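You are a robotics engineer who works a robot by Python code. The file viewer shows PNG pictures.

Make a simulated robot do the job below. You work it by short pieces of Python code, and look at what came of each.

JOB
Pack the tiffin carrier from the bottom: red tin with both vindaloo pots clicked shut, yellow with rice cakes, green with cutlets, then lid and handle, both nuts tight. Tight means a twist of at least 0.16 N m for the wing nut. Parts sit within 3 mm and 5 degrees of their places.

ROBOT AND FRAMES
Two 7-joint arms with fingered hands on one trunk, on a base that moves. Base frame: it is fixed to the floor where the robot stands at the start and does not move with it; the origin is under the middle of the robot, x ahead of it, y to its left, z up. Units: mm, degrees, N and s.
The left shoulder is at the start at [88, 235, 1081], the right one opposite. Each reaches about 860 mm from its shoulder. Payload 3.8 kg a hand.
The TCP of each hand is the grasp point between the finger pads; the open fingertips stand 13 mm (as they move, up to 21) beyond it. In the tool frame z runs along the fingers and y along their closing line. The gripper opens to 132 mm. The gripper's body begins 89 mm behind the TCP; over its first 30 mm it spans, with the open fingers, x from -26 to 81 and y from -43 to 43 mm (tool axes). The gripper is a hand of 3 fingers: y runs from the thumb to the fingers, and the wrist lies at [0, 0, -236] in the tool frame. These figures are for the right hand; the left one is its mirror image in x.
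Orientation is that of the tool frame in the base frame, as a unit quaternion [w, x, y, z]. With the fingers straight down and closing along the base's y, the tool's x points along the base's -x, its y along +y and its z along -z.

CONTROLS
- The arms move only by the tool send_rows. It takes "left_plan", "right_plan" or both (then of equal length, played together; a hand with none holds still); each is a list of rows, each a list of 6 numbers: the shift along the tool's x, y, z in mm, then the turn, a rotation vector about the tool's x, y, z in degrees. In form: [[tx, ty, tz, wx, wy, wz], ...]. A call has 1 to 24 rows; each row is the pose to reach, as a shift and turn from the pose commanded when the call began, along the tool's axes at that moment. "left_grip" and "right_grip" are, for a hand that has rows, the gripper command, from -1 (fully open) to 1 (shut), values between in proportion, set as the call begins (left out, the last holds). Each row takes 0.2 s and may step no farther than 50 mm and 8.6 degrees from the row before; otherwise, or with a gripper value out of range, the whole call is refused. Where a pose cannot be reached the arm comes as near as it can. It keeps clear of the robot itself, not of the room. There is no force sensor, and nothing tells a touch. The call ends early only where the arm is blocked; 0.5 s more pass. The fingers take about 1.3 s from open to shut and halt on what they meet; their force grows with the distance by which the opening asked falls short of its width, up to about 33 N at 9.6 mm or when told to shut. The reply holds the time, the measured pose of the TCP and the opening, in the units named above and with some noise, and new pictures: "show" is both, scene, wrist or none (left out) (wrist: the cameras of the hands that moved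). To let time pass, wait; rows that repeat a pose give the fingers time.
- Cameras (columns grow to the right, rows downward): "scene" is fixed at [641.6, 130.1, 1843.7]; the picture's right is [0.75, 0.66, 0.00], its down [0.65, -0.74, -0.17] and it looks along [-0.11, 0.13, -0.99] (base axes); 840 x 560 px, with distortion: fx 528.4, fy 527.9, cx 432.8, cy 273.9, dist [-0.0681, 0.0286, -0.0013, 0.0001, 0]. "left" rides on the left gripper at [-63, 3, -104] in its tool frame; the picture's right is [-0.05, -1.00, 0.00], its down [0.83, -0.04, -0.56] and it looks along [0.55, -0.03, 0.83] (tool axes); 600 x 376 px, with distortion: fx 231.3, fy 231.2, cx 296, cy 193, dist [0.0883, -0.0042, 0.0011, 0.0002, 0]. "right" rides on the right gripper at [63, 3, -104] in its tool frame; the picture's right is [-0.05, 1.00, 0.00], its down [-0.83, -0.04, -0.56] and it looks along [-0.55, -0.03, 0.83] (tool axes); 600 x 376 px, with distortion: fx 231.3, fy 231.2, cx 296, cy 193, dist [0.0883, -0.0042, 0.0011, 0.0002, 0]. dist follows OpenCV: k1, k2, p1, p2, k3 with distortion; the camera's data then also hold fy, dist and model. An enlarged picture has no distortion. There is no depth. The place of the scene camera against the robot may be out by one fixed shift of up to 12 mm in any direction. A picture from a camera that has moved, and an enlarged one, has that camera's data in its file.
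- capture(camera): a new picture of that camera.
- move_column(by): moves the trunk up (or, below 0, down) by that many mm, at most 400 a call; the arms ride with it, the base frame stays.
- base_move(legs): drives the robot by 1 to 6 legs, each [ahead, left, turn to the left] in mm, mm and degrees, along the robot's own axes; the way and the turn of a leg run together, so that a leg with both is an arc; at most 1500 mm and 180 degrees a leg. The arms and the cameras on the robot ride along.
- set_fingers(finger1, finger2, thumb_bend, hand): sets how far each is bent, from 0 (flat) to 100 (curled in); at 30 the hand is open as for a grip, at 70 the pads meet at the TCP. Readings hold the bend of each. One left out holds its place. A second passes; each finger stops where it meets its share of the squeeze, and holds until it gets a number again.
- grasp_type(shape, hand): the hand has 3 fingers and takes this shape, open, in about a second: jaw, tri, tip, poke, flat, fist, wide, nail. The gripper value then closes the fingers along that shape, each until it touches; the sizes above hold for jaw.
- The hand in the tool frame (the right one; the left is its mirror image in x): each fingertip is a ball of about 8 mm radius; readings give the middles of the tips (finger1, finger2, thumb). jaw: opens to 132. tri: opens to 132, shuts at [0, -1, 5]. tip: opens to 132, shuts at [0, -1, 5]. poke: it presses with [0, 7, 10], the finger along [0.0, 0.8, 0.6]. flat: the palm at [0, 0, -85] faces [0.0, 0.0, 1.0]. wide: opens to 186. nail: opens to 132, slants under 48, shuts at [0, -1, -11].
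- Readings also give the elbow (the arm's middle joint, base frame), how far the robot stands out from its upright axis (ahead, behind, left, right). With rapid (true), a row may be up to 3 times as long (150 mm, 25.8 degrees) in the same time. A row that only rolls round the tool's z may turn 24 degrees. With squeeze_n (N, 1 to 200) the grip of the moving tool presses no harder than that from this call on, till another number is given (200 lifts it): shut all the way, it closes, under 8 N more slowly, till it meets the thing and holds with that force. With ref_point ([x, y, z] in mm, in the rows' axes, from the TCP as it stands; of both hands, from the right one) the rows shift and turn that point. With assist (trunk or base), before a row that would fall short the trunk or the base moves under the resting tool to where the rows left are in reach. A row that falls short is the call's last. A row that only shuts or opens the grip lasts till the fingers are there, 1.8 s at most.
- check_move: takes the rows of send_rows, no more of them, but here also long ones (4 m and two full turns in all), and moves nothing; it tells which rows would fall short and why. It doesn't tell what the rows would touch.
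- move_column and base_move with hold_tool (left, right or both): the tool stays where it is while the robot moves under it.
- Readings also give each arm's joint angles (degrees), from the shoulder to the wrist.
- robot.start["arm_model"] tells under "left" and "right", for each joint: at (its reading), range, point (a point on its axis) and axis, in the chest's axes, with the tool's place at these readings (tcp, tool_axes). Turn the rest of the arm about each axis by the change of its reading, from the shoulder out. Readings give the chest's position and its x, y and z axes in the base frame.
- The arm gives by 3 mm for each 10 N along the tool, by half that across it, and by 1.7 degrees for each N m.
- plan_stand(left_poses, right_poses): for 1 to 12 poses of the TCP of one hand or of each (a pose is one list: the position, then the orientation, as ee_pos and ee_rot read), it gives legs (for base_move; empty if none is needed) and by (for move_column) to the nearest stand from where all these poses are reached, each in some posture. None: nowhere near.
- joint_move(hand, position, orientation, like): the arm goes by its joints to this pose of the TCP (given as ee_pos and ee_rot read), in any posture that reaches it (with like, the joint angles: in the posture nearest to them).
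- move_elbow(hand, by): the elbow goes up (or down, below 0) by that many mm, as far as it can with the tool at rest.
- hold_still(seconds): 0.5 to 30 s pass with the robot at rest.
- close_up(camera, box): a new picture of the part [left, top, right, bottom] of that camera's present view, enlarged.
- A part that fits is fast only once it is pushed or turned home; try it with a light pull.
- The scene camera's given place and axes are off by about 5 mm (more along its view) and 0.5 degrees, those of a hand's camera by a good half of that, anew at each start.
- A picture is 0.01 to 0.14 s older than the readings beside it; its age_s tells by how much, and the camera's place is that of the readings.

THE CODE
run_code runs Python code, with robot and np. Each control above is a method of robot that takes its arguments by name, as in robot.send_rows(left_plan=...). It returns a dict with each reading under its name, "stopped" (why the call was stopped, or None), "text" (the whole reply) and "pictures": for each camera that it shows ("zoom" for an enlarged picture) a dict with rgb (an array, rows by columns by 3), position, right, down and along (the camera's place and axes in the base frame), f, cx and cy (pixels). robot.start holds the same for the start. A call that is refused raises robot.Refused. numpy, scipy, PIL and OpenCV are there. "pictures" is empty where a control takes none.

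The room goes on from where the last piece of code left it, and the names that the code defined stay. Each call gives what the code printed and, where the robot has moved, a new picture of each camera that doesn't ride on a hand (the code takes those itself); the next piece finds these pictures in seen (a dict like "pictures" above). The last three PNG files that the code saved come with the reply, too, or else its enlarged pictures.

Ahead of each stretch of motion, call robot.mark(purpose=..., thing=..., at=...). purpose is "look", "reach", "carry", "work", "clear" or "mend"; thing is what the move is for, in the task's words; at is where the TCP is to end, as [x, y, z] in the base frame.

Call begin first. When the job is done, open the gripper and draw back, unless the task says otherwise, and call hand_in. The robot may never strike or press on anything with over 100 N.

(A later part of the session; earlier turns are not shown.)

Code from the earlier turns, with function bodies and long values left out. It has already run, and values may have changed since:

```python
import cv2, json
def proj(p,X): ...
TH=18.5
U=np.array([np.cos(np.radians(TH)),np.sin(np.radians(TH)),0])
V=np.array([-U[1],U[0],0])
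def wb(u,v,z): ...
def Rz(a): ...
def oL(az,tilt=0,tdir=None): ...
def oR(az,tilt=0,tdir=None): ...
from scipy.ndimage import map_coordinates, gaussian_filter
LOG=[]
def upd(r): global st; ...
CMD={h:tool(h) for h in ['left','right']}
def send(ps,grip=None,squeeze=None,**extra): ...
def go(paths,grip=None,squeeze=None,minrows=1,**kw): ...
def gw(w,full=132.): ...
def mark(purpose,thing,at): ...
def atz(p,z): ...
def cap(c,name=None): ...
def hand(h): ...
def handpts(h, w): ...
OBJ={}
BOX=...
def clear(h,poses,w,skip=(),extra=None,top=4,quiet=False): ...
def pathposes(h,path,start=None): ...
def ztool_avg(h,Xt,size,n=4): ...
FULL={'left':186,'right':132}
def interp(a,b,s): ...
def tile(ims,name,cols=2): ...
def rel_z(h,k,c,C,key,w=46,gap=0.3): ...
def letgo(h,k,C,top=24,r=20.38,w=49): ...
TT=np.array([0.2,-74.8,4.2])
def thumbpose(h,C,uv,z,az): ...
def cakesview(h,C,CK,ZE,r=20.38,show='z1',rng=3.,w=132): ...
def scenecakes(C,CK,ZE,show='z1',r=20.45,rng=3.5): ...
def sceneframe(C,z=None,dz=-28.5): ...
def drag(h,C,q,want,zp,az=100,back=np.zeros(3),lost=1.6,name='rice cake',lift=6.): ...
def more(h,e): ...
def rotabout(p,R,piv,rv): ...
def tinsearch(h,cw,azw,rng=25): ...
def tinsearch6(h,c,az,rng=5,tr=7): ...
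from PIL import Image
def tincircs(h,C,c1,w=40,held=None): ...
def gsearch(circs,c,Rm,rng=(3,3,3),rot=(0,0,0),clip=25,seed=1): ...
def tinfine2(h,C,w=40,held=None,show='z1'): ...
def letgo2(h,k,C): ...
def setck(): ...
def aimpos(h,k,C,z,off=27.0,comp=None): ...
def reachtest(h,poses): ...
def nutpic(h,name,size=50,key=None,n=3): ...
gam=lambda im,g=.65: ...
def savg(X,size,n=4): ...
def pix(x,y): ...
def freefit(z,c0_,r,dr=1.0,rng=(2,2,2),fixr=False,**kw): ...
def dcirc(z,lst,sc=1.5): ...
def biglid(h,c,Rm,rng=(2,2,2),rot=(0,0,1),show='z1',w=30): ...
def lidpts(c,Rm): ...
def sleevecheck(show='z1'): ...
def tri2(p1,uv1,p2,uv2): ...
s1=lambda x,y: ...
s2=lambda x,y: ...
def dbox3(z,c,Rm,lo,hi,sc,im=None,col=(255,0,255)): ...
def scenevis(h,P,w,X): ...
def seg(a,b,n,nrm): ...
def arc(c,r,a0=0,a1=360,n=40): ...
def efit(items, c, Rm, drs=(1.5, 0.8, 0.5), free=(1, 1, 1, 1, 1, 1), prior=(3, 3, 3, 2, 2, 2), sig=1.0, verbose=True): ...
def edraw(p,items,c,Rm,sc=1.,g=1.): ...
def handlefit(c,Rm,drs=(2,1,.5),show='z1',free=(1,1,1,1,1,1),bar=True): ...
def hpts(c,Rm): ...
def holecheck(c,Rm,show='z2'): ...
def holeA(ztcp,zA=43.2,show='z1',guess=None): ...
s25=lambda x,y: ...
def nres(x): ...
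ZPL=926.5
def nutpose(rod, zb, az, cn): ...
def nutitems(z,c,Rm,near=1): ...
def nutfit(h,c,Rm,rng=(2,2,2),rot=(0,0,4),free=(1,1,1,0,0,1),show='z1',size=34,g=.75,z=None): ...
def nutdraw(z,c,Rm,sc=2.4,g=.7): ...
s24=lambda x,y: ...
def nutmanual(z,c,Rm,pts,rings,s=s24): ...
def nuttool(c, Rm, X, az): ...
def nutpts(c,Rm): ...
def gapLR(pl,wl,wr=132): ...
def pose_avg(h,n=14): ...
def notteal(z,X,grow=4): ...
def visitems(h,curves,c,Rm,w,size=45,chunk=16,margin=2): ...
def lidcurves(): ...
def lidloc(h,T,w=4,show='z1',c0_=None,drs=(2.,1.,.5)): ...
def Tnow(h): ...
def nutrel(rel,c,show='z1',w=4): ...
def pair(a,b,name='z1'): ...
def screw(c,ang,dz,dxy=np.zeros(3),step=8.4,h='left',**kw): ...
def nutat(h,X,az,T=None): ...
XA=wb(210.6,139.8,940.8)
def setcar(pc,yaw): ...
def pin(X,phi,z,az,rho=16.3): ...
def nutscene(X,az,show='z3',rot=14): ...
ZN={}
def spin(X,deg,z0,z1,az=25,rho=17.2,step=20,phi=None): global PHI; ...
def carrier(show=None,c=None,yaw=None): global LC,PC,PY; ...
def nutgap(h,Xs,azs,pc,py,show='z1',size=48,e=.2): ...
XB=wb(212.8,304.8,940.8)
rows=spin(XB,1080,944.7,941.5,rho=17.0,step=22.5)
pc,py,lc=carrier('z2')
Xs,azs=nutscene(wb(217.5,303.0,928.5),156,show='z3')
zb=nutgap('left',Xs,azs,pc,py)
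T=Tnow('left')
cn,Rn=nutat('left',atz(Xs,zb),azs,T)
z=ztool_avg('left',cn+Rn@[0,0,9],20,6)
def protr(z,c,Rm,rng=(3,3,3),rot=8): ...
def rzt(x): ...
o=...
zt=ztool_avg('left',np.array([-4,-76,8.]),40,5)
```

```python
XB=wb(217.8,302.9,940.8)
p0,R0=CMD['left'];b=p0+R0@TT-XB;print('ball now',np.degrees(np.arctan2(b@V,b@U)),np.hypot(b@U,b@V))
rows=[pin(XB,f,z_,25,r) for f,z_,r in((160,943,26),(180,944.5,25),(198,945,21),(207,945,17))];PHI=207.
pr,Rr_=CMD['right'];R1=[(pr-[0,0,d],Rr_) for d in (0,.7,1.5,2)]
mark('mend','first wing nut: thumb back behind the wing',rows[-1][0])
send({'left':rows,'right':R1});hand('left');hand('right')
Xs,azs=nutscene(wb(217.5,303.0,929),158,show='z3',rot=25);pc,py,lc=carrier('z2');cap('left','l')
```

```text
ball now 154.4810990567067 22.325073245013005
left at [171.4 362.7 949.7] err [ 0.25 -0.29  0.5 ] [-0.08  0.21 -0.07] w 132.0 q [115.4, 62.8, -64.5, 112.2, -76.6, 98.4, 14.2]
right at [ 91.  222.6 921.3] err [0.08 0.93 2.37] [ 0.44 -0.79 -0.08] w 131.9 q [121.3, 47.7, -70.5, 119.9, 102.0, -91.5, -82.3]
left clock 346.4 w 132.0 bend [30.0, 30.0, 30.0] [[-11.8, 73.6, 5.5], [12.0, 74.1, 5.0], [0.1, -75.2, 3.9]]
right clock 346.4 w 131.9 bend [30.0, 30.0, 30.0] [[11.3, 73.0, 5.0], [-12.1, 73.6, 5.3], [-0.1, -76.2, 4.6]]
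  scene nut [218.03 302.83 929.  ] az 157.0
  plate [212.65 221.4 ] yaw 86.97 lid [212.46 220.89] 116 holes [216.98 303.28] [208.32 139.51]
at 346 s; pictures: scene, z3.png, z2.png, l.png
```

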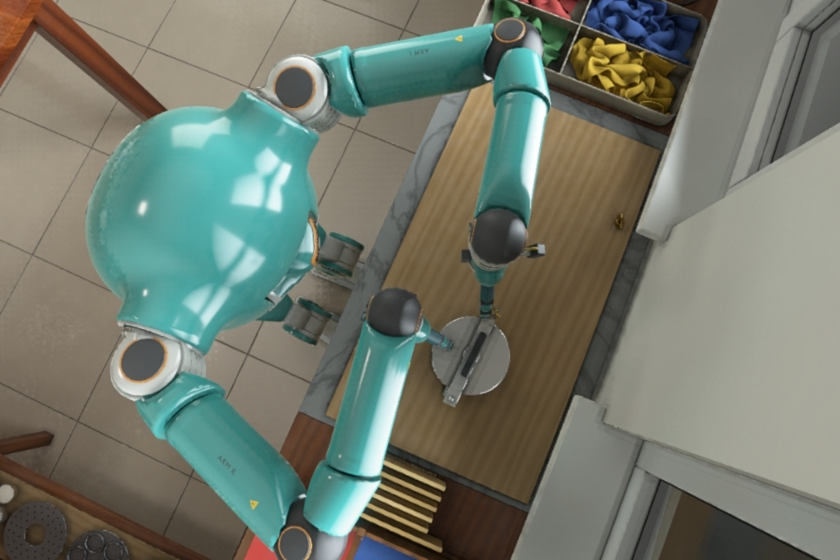

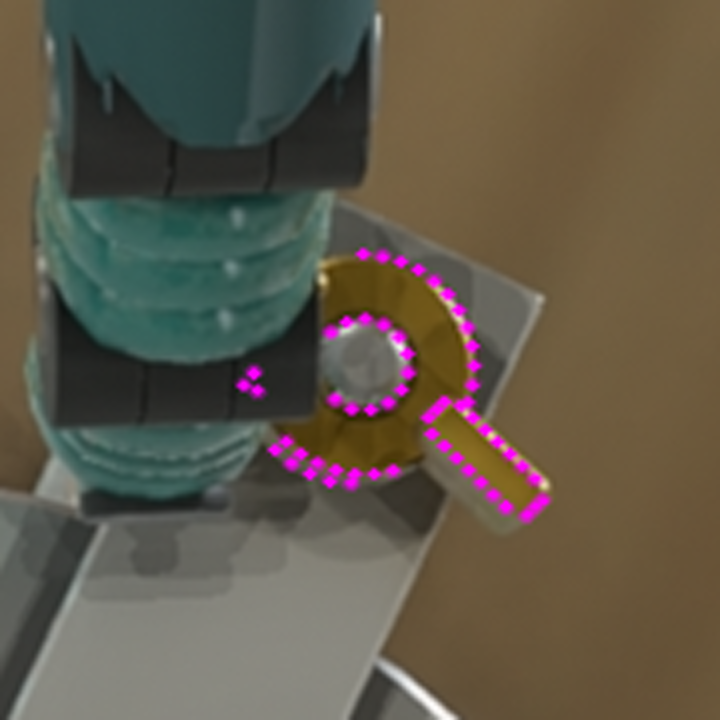

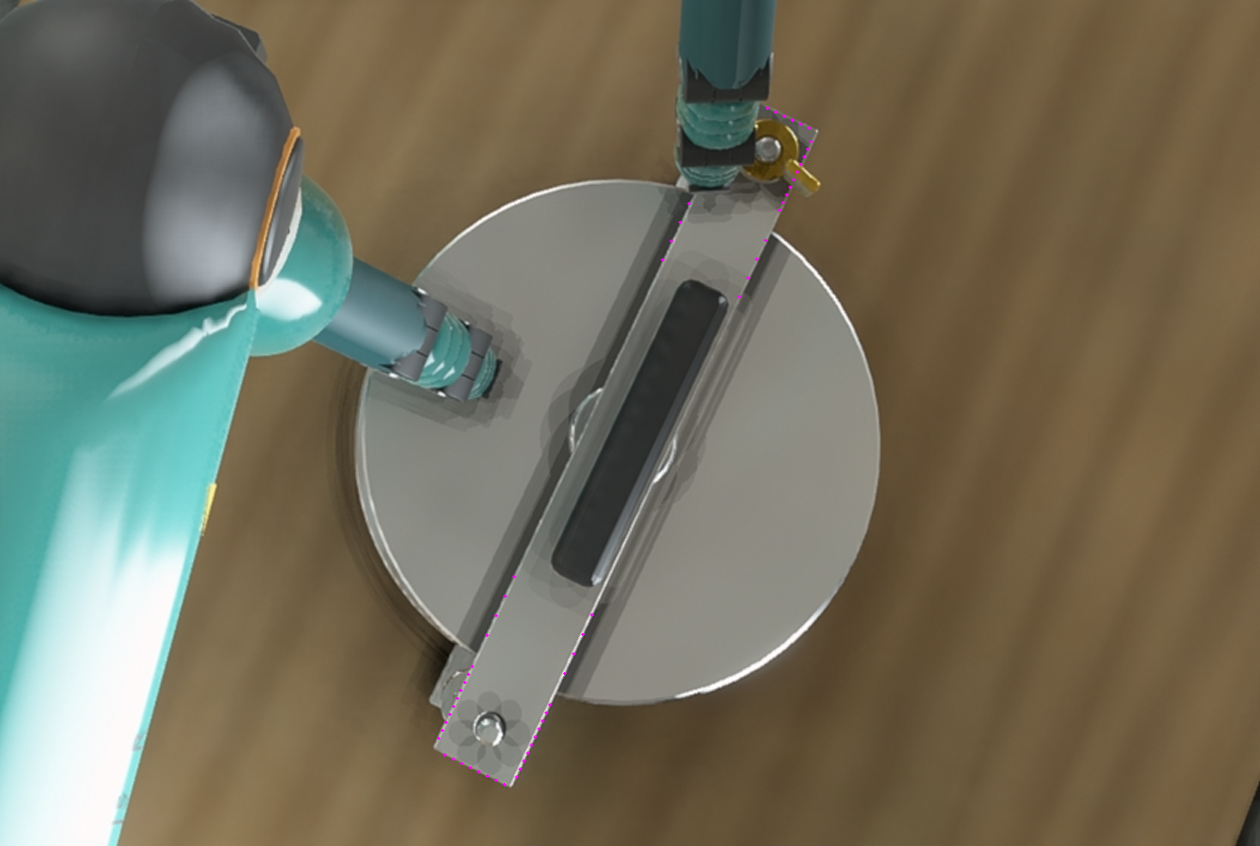

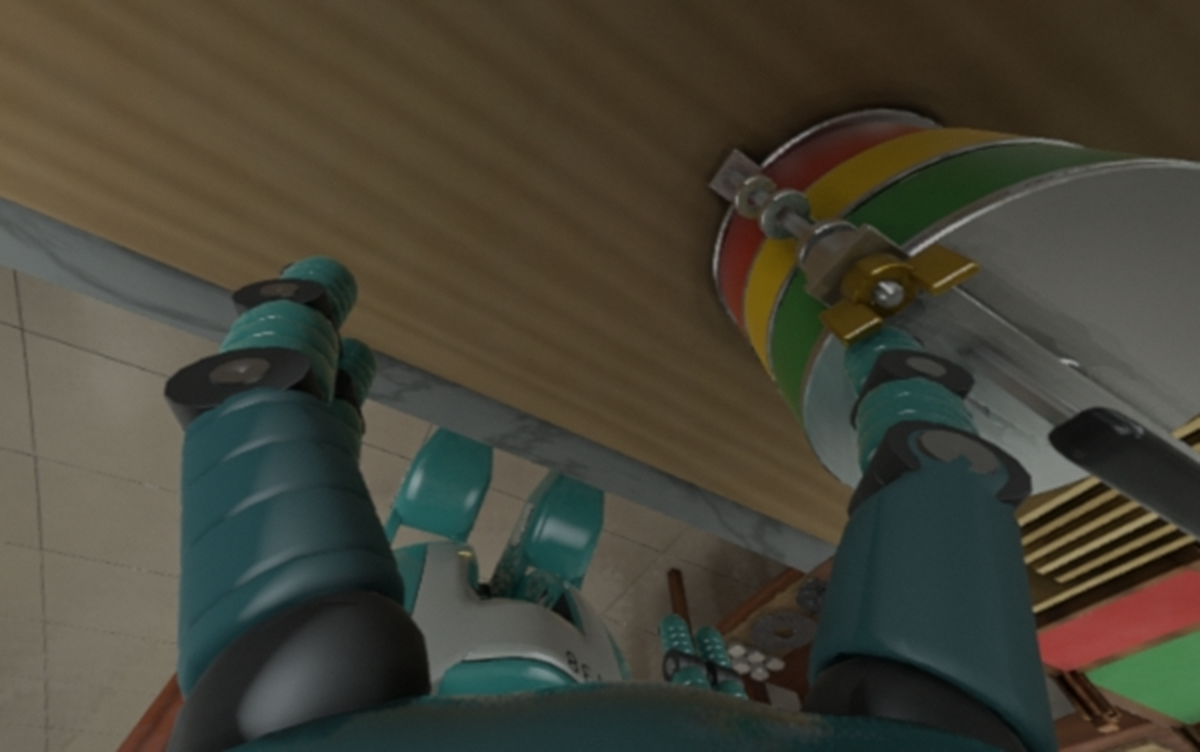

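```python
XB=wb(217.9,302.9,940.8)
rows=spin(XB,414,945,943.8,rho=14.0,step=23)
mark('work','first wing nut: spin it down with the thumb',rows[-1][0])
send({'left':rows});hand('left');hand('right')
def nutcheck(X,az,rot=30):
    global Xs,azs,zb
    Xs,azs=nutscene(X,az,show=None,rot=rot);carrier('z2');T=Tnow('left');cn,Rn=nutat('left',Xs,azs,T);z=ztool_avg('left',cn+Rn@[0,0,7],34,4);h,im=protr(z,cn,Rn,(2.5,2.5,2),5);tile([im],'z1',1);zb=940.9-h;return h
h_=nutcheck(atz(XB,928),115)
```

```text
left at [174.8 376.8 946.9] err [ 0.89 -0.01 -1.1 ] [ 0.06  0.15 -0.07] w 131.9 q [116.2, 65.6, -65.4, 112.9, -75.8, 97.7, 12.4]
left clock 350.5 w 131.9 bend [30.0, 30.0, 30.0] [[-11.8, 73.6, 5.5], [12.0, 74.1, 5.0], [0.1, -75.2, 3.9]]
right clock 350.5 w 131.9 bend [30.0, 30.0, 29.0] [[11.3, 73.0, 5.0], [-12.1, 73.6, 5.3], [0.0, -75.1, 4.8]]
  scene nut [220.77 298.12 928.  ] az 144.1
  plate [208.65 224.95] yaw 82.93 lid [210.03 224.68] 87 holes [218.75 306.32] [198.55 143.57]
  nut in tool [-12.14 -91.85  21.06] up [0.001, 0.002, -1.0] x az 61.9 | board [223.82 299.02 926.94] az 143.1 up [-0.002, 0.002, 1.0] score 1.31
  rod top above nut base 15.95 r 2.0 dx -0.3 score 1.34
at 350 s; pictures: scene, z2.png, z1.png
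```

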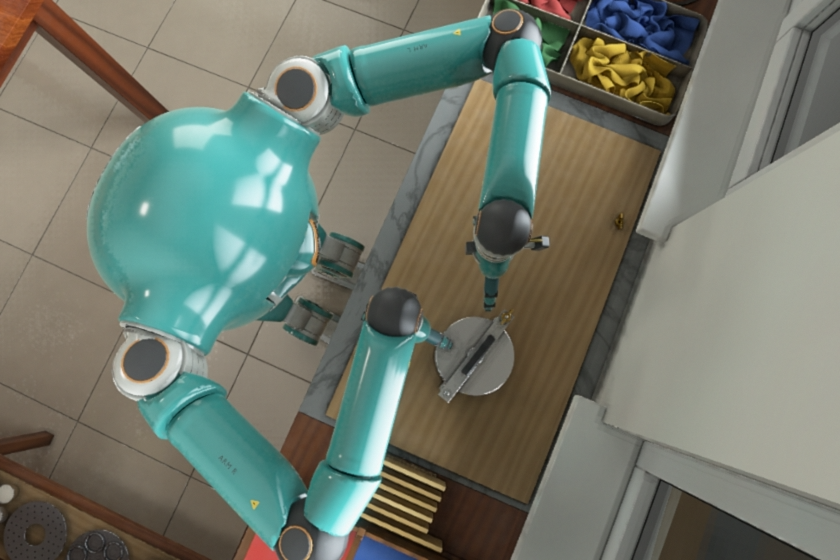

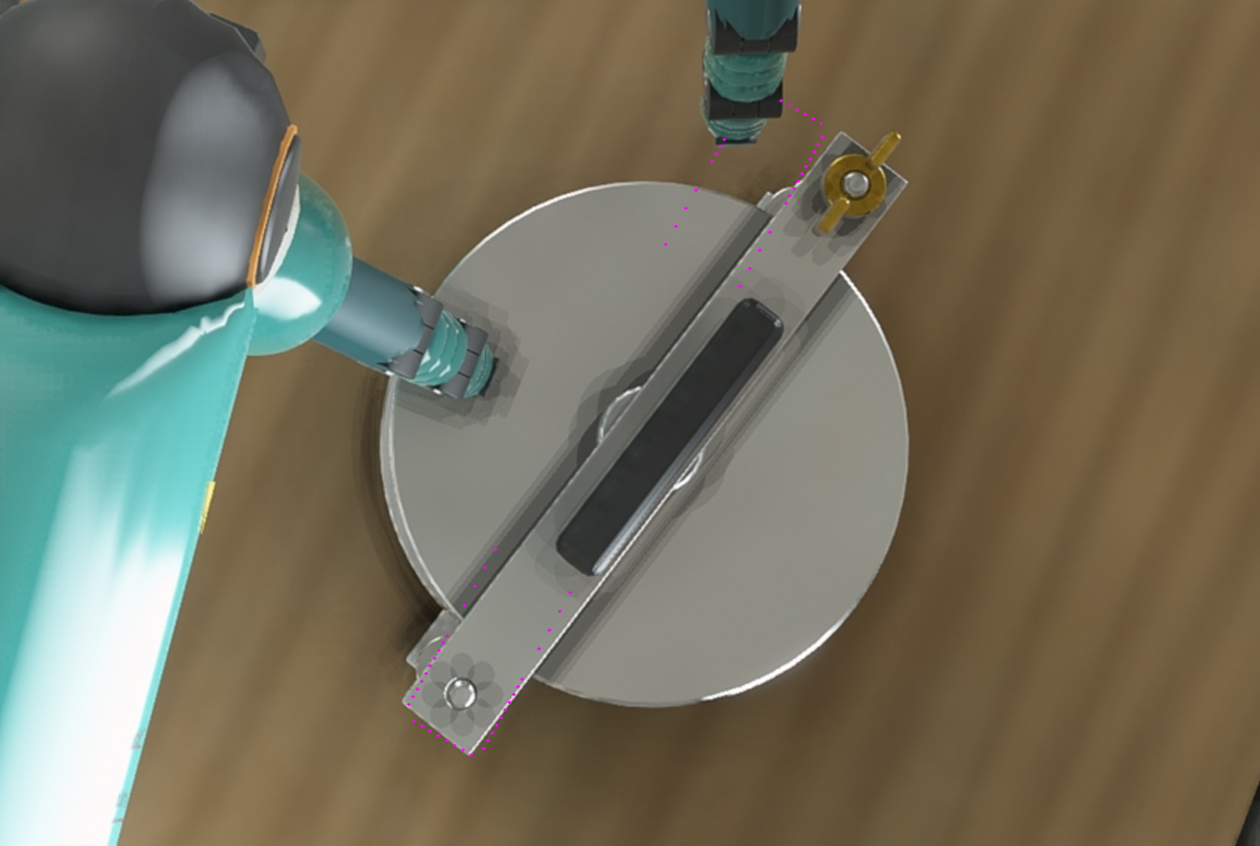

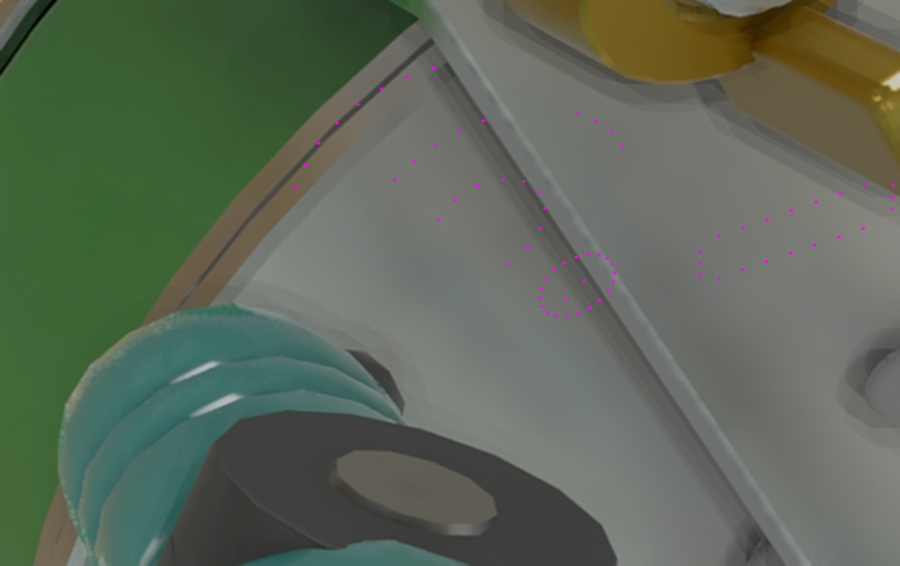

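```python
pc,py,lc=carrier('z2',wb(219.5,222.3,ZPL),73.)
Xs,azs=nutscene(pc+82*(Rz(TH+py)[:,0])+[0,0,2.5],82,show='z3',rot=20)
T=Tnow('left');cn,Rn=nutat('left',Xs,azs,T);z=ztool_avg('left',cn+Rn@[0,0,7],40,4);h,im=protr(z,cn,Rn,(2.5,2.5,2),5)
pl=cap('left');pr=cap('right');tile([im,cv2.resize(gam(pl['rgb'],.8),None,fx=1.5,fy=1.5),cv2.resize(gam(pr['rgb'],.8),None,fx=1.5,fy=1.5)],'z1',2)
```

```text
plate [220.06 223.4 ] yaw 74.46 lid [219.51 223.13] 129 holes [242.02 302.4 ] [198.09 144.39]
  scene nut [242.27 303.37 929.  ] az 74.0
  nut in tool [-31.27 -94.15  17.33] up [0.001, 0.002, -1.0] x az 131.5 | board [242.13 305.02 930.67] az 73.5 up [-0.002, 0.002, 1.0] score 2.42
  rod top above nut base 12.1 r 1.9 dx 0.15 score 2.38
at 350 s; pictures: z2.png, z3.png, z1.png
```

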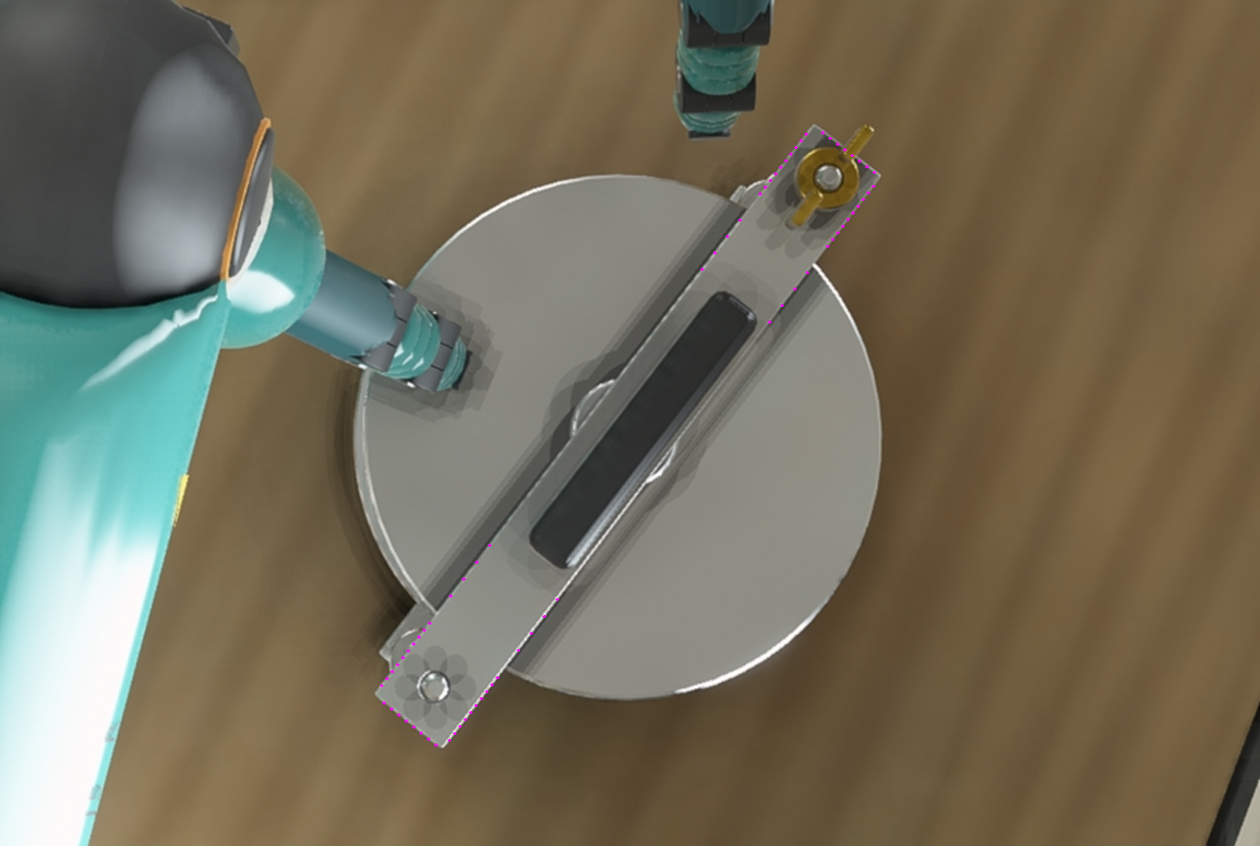

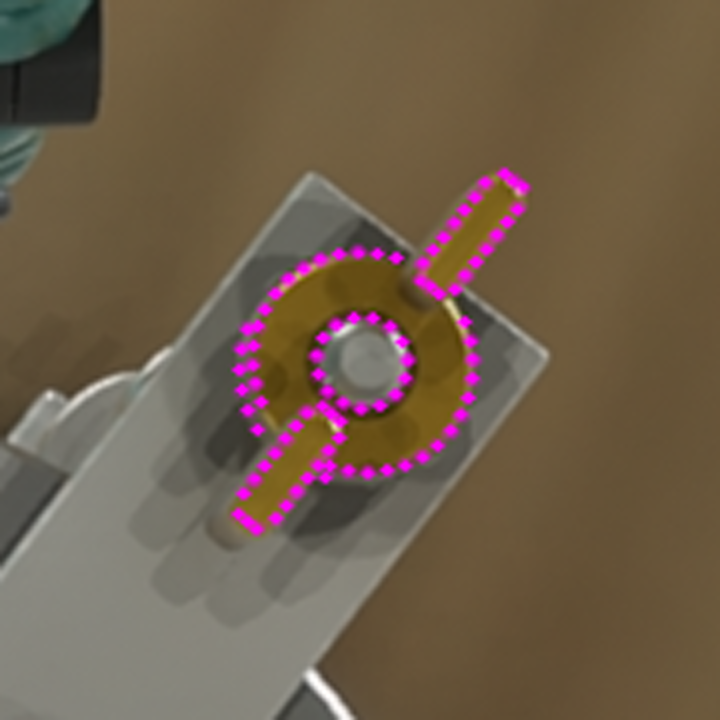

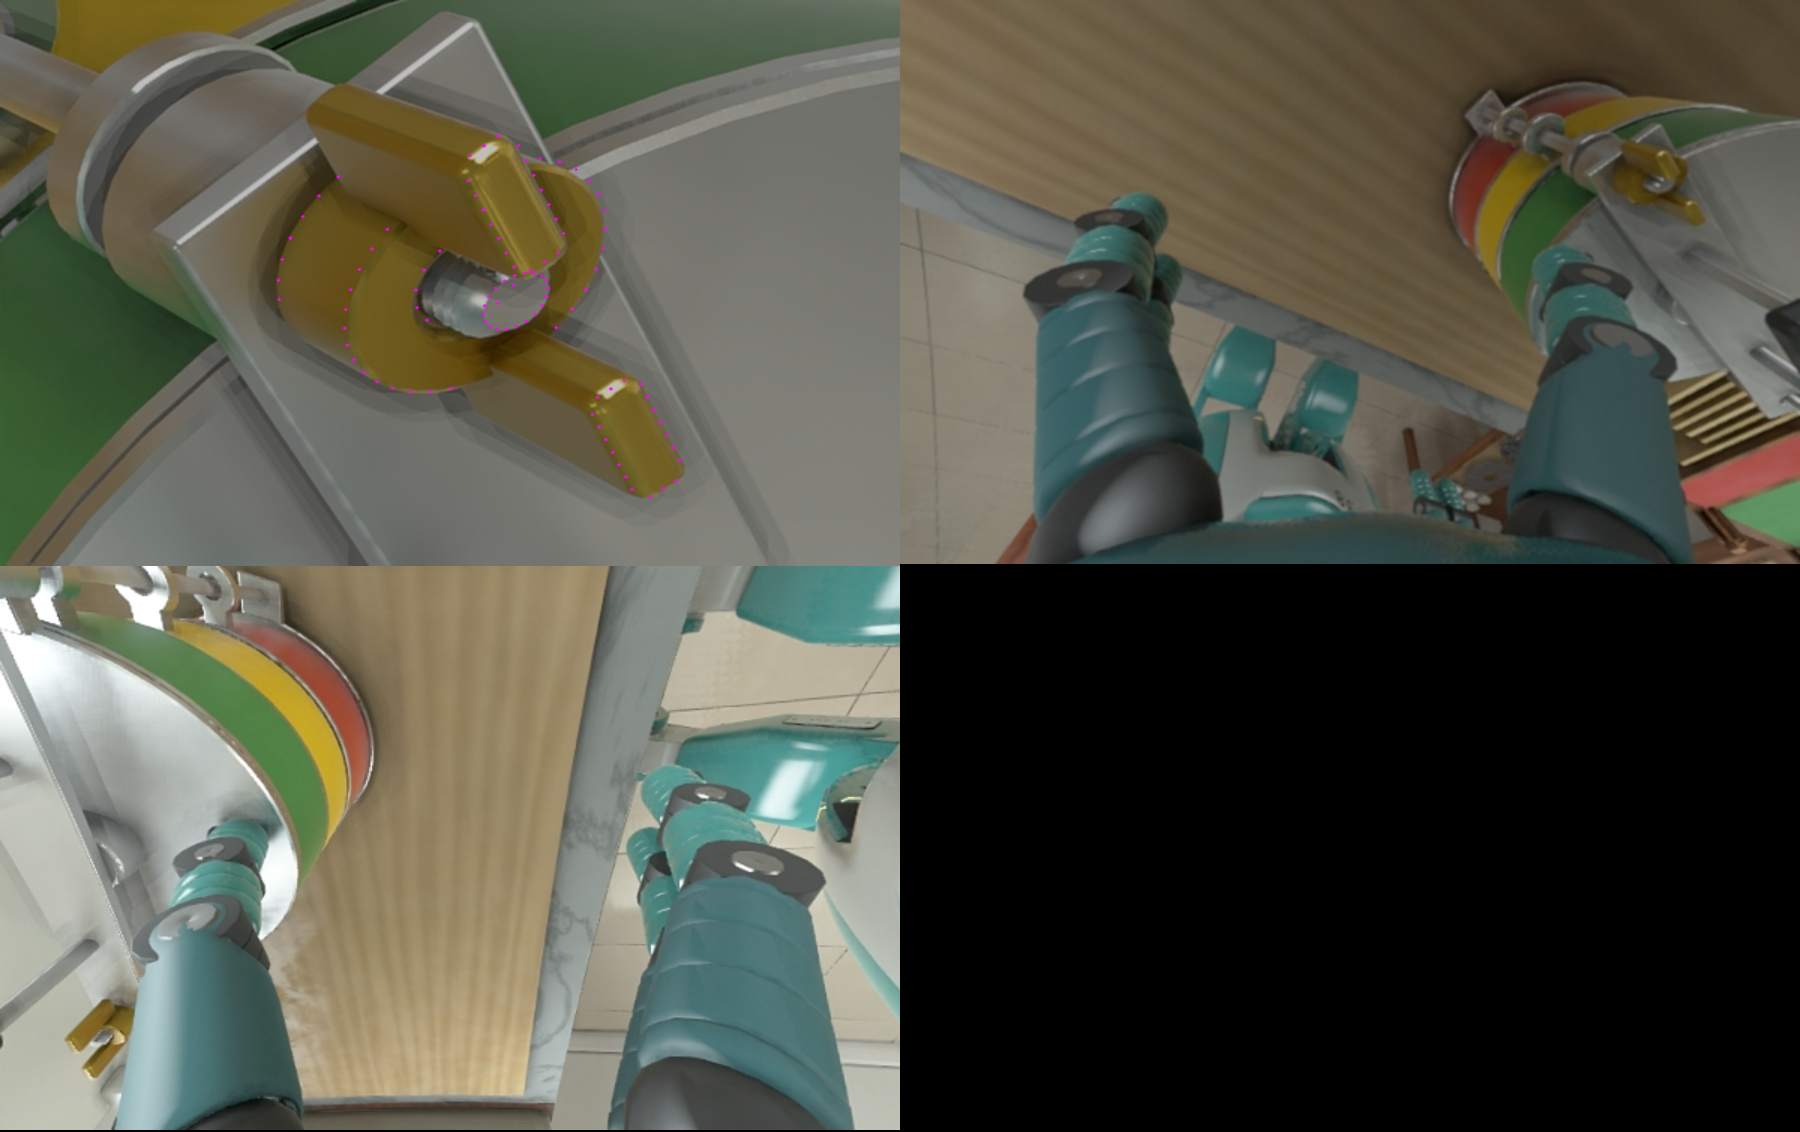

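```python
Tr=Tnow('right');cn,Rn=nutat('right',Xs,azs,Tr);zr=ztool_avg('right',cn+Rn@[0,0,4],50,6)
Image.fromarray(cv2.resize(gam(zr['rgb'],1.3),None,fx=2,fy=2,interpolation=cv2.INTER_CUBIC)).save('z1.png')
zb=nutgap('left',Xs,azs,pc,py,show='z2')
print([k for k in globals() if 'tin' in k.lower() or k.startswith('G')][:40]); print(OBJ['stack'],OBJ['gr'],OBJ['yel'],OBJ['lidE1'],OBJ['lidE2'],OBJ['lidknob'])
```

```text
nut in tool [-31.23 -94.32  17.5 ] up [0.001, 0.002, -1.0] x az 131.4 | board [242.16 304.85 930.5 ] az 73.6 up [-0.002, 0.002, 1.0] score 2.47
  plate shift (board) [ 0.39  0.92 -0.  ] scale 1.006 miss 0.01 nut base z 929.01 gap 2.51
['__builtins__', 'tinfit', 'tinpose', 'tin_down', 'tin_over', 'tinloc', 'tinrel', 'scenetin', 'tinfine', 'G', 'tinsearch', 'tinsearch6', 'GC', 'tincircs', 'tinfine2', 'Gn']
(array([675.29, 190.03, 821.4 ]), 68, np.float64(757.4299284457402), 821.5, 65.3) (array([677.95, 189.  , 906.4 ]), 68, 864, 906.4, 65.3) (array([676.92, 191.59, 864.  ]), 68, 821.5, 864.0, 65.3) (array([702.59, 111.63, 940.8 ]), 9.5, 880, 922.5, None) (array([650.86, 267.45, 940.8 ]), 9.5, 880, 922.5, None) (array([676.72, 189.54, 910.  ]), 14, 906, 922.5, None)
at 350 s; pictures: z1.png, z2.png
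```

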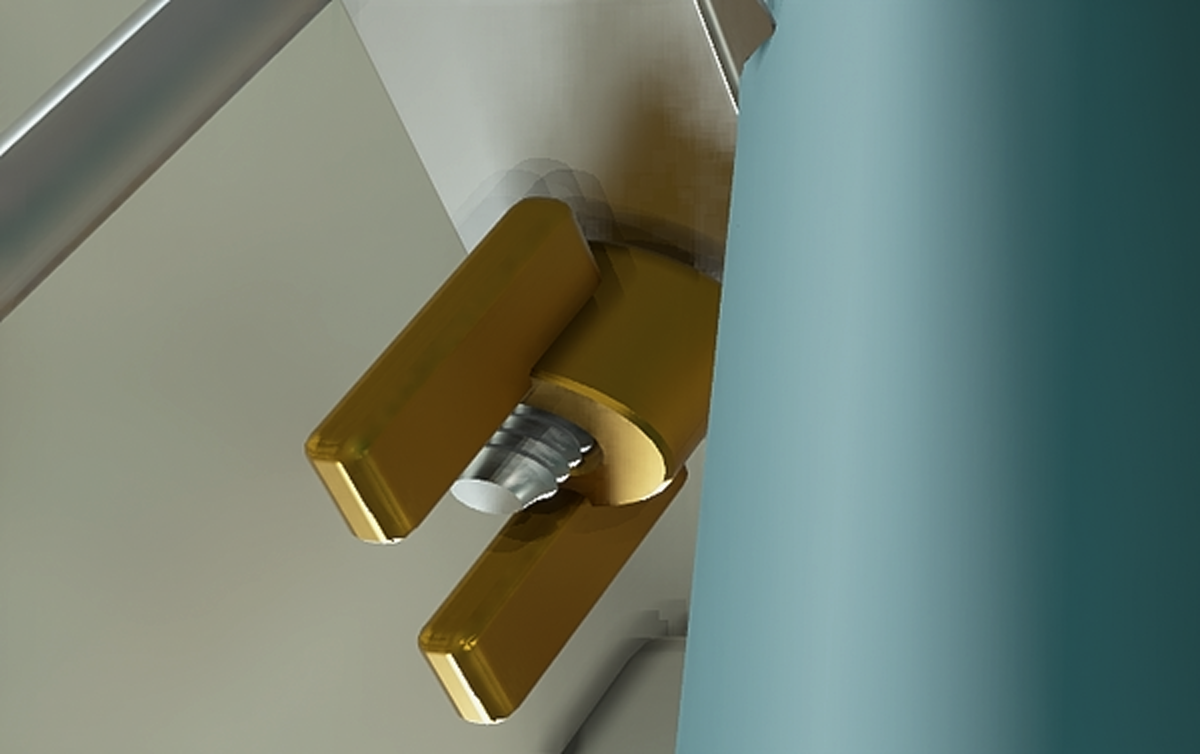

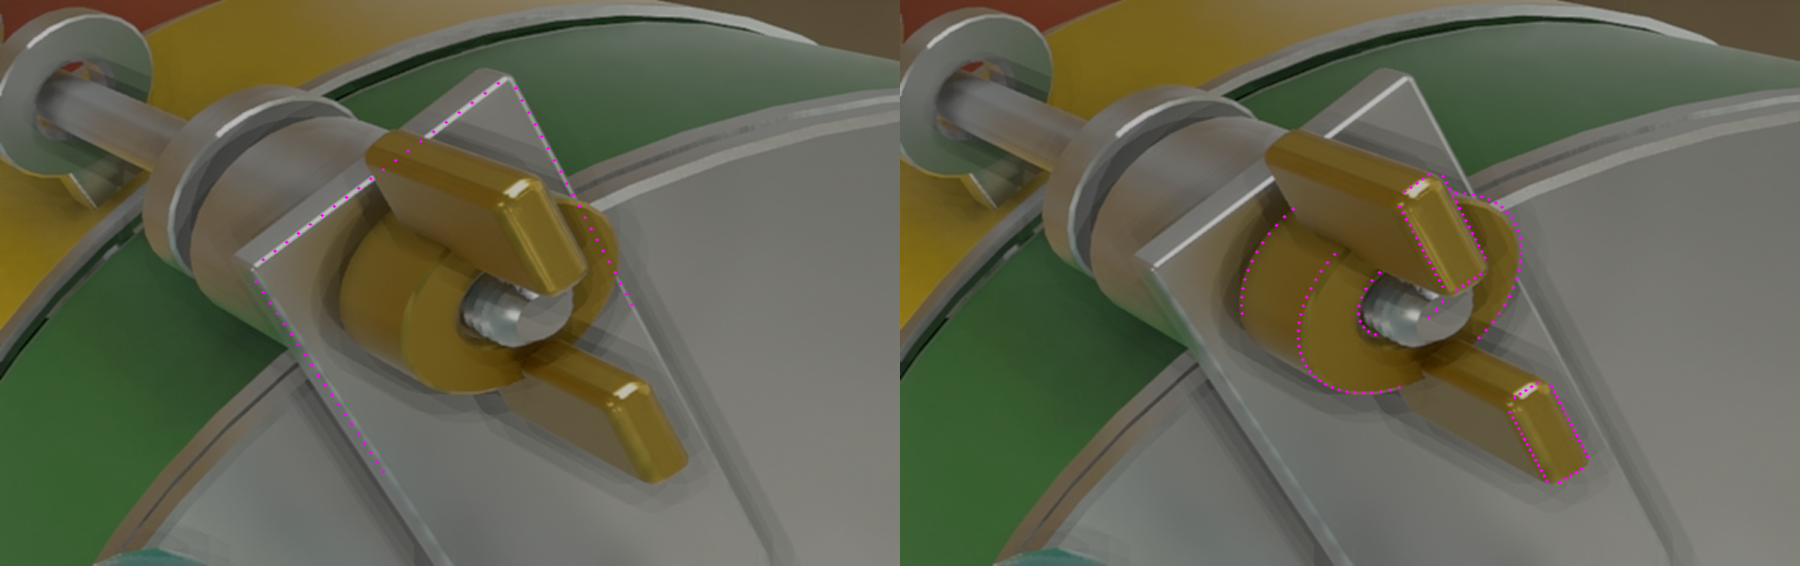

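```python
def setcar(pc,yaw,lc=None):
    global XA,XB
    d=Rz(TH+yaw)[:,0];lc=pc if lc is None else lc
    for k in('bar','plate'): BOX.pop(k,None)
    for i,s in enumerate(np.linspace(-35,35,11)): OBJ['bar%d'%i]=(pc+s*d,7.2,961.5,971.5,None)
    for i,s in enumerate(np.linspace(-85,85,15)): OBJ['plate%d'%i]=(pc+s*d,11.5,923.5,926.5,None)
    for k,s in(('post1',32),('post2',-32),('rodBt',82),('rodAt',-82),('lidE2',82),('lidE1',-82),('yelE1',82),('yelE2',-82)): OBJ[k]=(pc+s*d,)+tuple(OBJ[k][1:])
    for k in('stack','gr','yel','lid','lidknob'): OBJ[k]=(lc,)+tuple(OBJ[k][1:])
    XB=atz(pc+82*d,940.8);XA=atz(pc-82*d,940.8)
setcar(pc,py,lc);XB=atz(Xs,940.8);OBJ['nut1']=(XB,16,929,947,None)
def gap2(pl,wl,pr,wr):
    A=handpts('left',wl);B=handpts('right',wr);return int((np.linalg.norm((pl[0]+A[:,:3]@pl[1].T)[:,None]-(pr[0]+B[:,:3]@pr[1].T)[None],axis=2)-A[:,3][:,None]-B[:,3][None]).min())
azH=py+180;RH=oR(azH,15,azH+180);print('tool z (board)',(Rz(-TH)@RH[:,2]).round(2),'x',(Rz(-TH)@RH[:,0]).round(2))
if (Rz(-TH)@RH[:,2])[1]<0: RH=oR(azH,15,azH);print('tool z (board)',(Rz(-TH)@RH[:,2]).round(2))
PH=atz(lc,901);top=PH-RH[:,2]*95
pr0,Rr0=CMD['right']
pathA=[(atz(pr0,996),interp((pr0,Rr0),(top,RH),.3)[1],45),(top+[0,0,3],RH)]
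clear('right',pathposes('right',pathA)[12:],132);print(min(gap2(CMD['left'],132,p,132) for p in pathposes('right',pathA)[::6]))
dn=[interp((top,RH),(PH,RH),s) for s in np.linspace(0,1,20)]
clear('right',dn,165,top=6);clear('right',[(PH,RH)],136,top=8);print([gap2(CMD['left'],132,p,186) for p in dn[::4]])
print([gap2(pin(XB,f,944,25,16),132,(PH,RH),136) for f in range(0,360,45)],[gap2((atz(XB,946),oL(a)),12,(PH,RH),136) for a in range(130,0,-15)])
print(reachtest('right',[(q[0],q[1]) for q in pathA]+[(PH,RH)]))
```

```text
tool z (board) [ 0.07  0.25 -0.97] x [-0.26 -0.93 -0.26]
  clear right [('lid', 3.7), ('gr', 10.9), ('bar2', 12.4), ('bar1', 12.4)]
77
  clear right [('bar0', 9.7), ('bar1', 9.7), ('bar2', 9.7), ('lid', 10.4), ('bar3', 10.6), ('gr', 12.1)]
  clear right [('lid', -2.0), ('gr', -1.3), ('bar0', 9.7), ('bar1', 9.7), ('bar2', 9.7), ('bar3', 10.6), ('bar4', 12.6), ('bar5', 15.7)]
[100, 92, 86, 80, 73]
[77, 85, 87, 82, 70, 62, 59, 66] [19, 24, 28, 23, 22, 25, 27, 23, 20]
every row is in reach
at 350 s; pictures: scene
```

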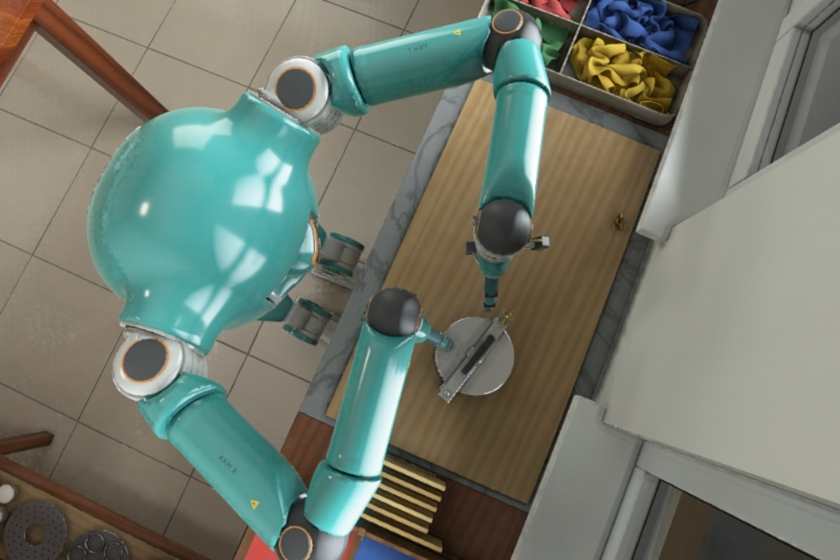

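```python
mid=PH-RH[:,2]*40
pathA=[(atz(pr0,998),interp((pr0,Rr0),(top,RH),.3)[1],45),(top+[0,0,5]-25*U,interp((pr0,Rr0),(top,RH),.9)[1],40),(mid,RH)]
clear('right',pathposes('right',pathA)[12:],132)
mark('reach','carrier: hold it by the top tin while the nut is turned',PH)
go({'right':pathA})
upd(robot.grasp_type(shape='wide',hand='right'));FULL['right']=186
go({'right':[(PH,RH)]},{'right':gw(158,186)},minrows=4)
hand('right');cap('right','r');carrier('z2')
```

```text
clear right [('lid', 9.4), ('bar1', 14.3), ('bar2', 14.3), ('bar0', 14.5)]
right at [216.8 213.8 940.5] err [-0.17  0.63  0.86] [-0.2  -0.11  0.29] w 131.9 q [115.4, 54.1, -65.4, 102.3, 99.2, -84.0, -91.5]
right at [219.4 224.2 902.1] err [-0.44  0.99  1.1 ] [-0.12 -0.28 -0.22] w 158.2 q [113.0, 52.3, -68.4, 102.7, 95.5, -80.0, -90.3]
right clock 355.5 w 158.2 bend [21.0, 21.0, 20.0] [[12.3, 84.1, -1.0], [-12.0, 84.4, -2.3], [-0.2, -82.2, -1.5]]
  plate [219.46 223.43] yaw 73.89 lid [219.46 223.45] 88 holes [242.22 302.21] [196.7  144.65]
at 355 s; pictures: scene, r.png, z2.png
```

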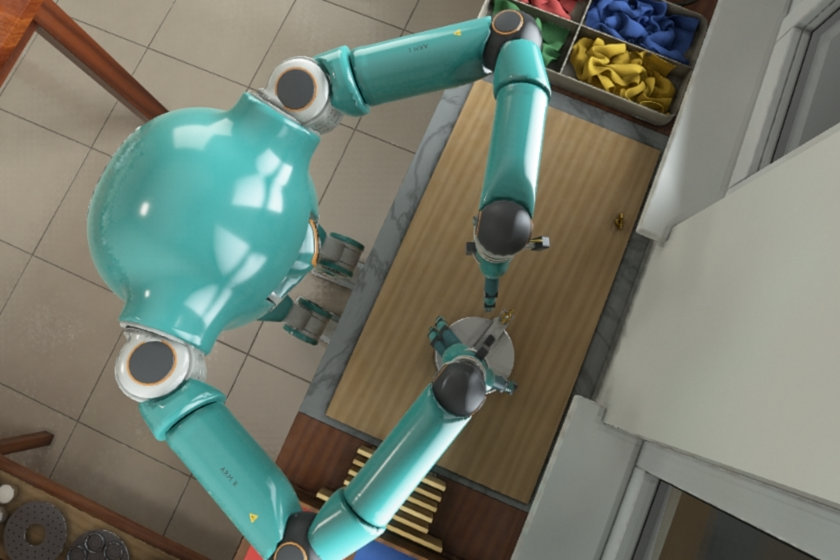

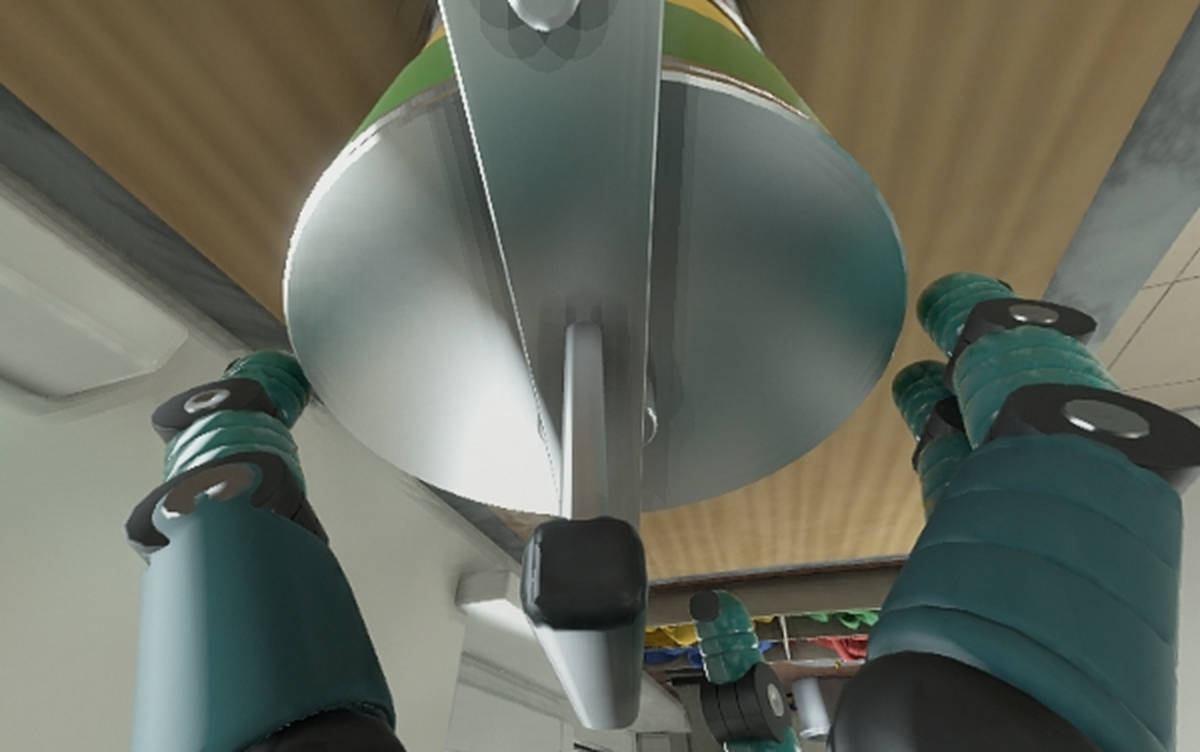

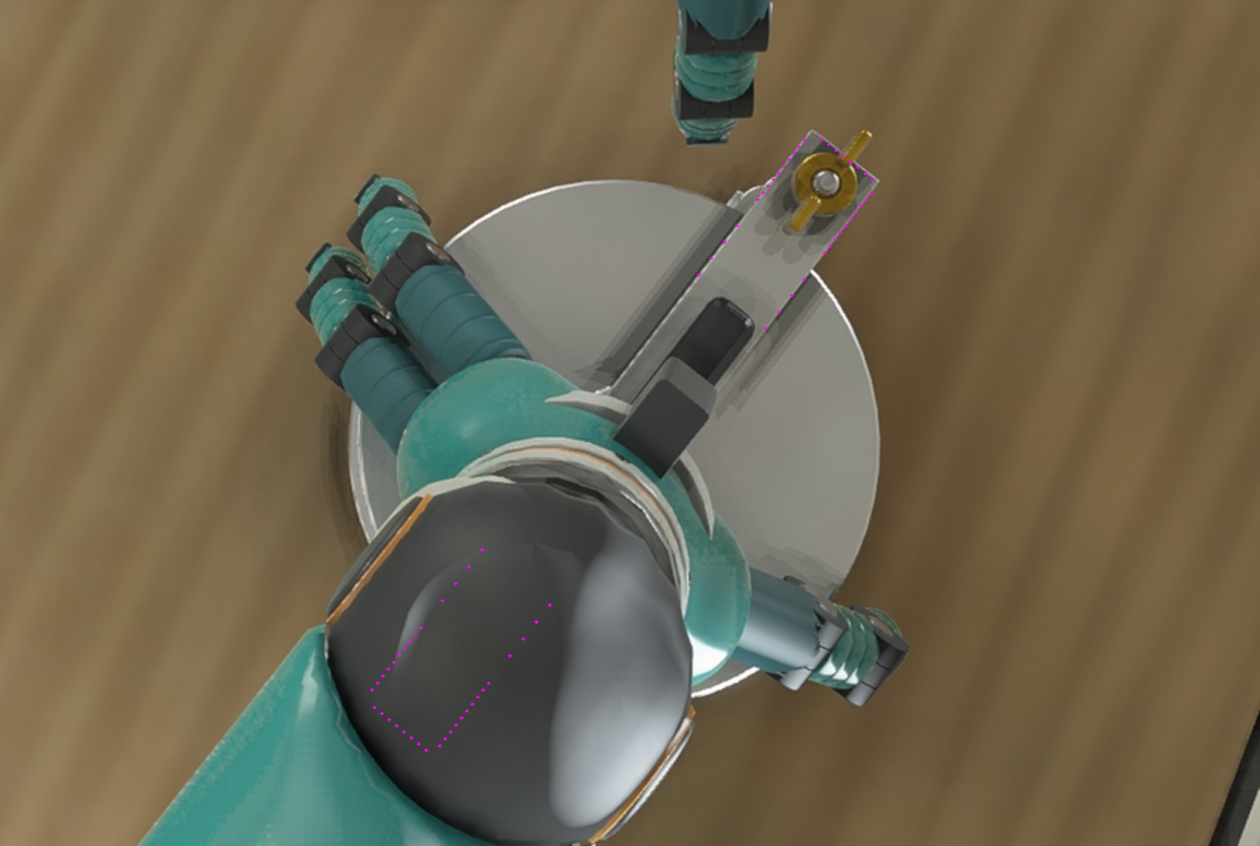

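```python
PC,PY=atz(wb(220.06,223.4,0),ZPL),74.46
p0,R0=CMD['left'];tgt=pin(XB,150,943.5,25,17);PHI=150.
L=[interp((p0,R0),tgt,s) for s in (.12,.35,.6,.82,.95,1)]
mark('reach','carrier: grip the top tin; thumb to the first wing nut',tgt[0])
send({'left':L,'right':[CMD['right']]*6},{'right':1},33)
hand('right');hand('left');cap('right','r');Xs,azs=nutscene(atz(XB,929),74,show='z3',rot=10)
```

```text
left at [195.6 379.9 947.8] err [-0.57 -0.01  0.1 ] [-0.04  0.11 -0.07] w 131.9 q [116.0, 64.5, -65.7, 108.1, -77.1, 98.4, 8.5]
right at [218.7 224.7 903. ] err [-1.24  1.19  2.  ] [-0.04 -0.36 -0.23] w 129.8 q [113.1, 52.4, -68.4, 102.8, 95.5, -80.0, -90.2]
right clock 357.2 w 129.8 bend [31.0, 31.0, 31.0] [[11.2, 71.3, 5.4], [-12.1, 71.9, 6.2], [-0.5, -75.2, 3.5]]
left clock 357.2 w 131.9 bend [30.0, 30.0, 30.0] [[-11.8, 73.6, 5.5], [12.0, 74.1, 5.0], [-0.1, -74.7, 4.3]]
  scene nut [242.23 303.17 929.  ] az 75.3
at 357 s; pictures: scene, r.png, z3.png
```

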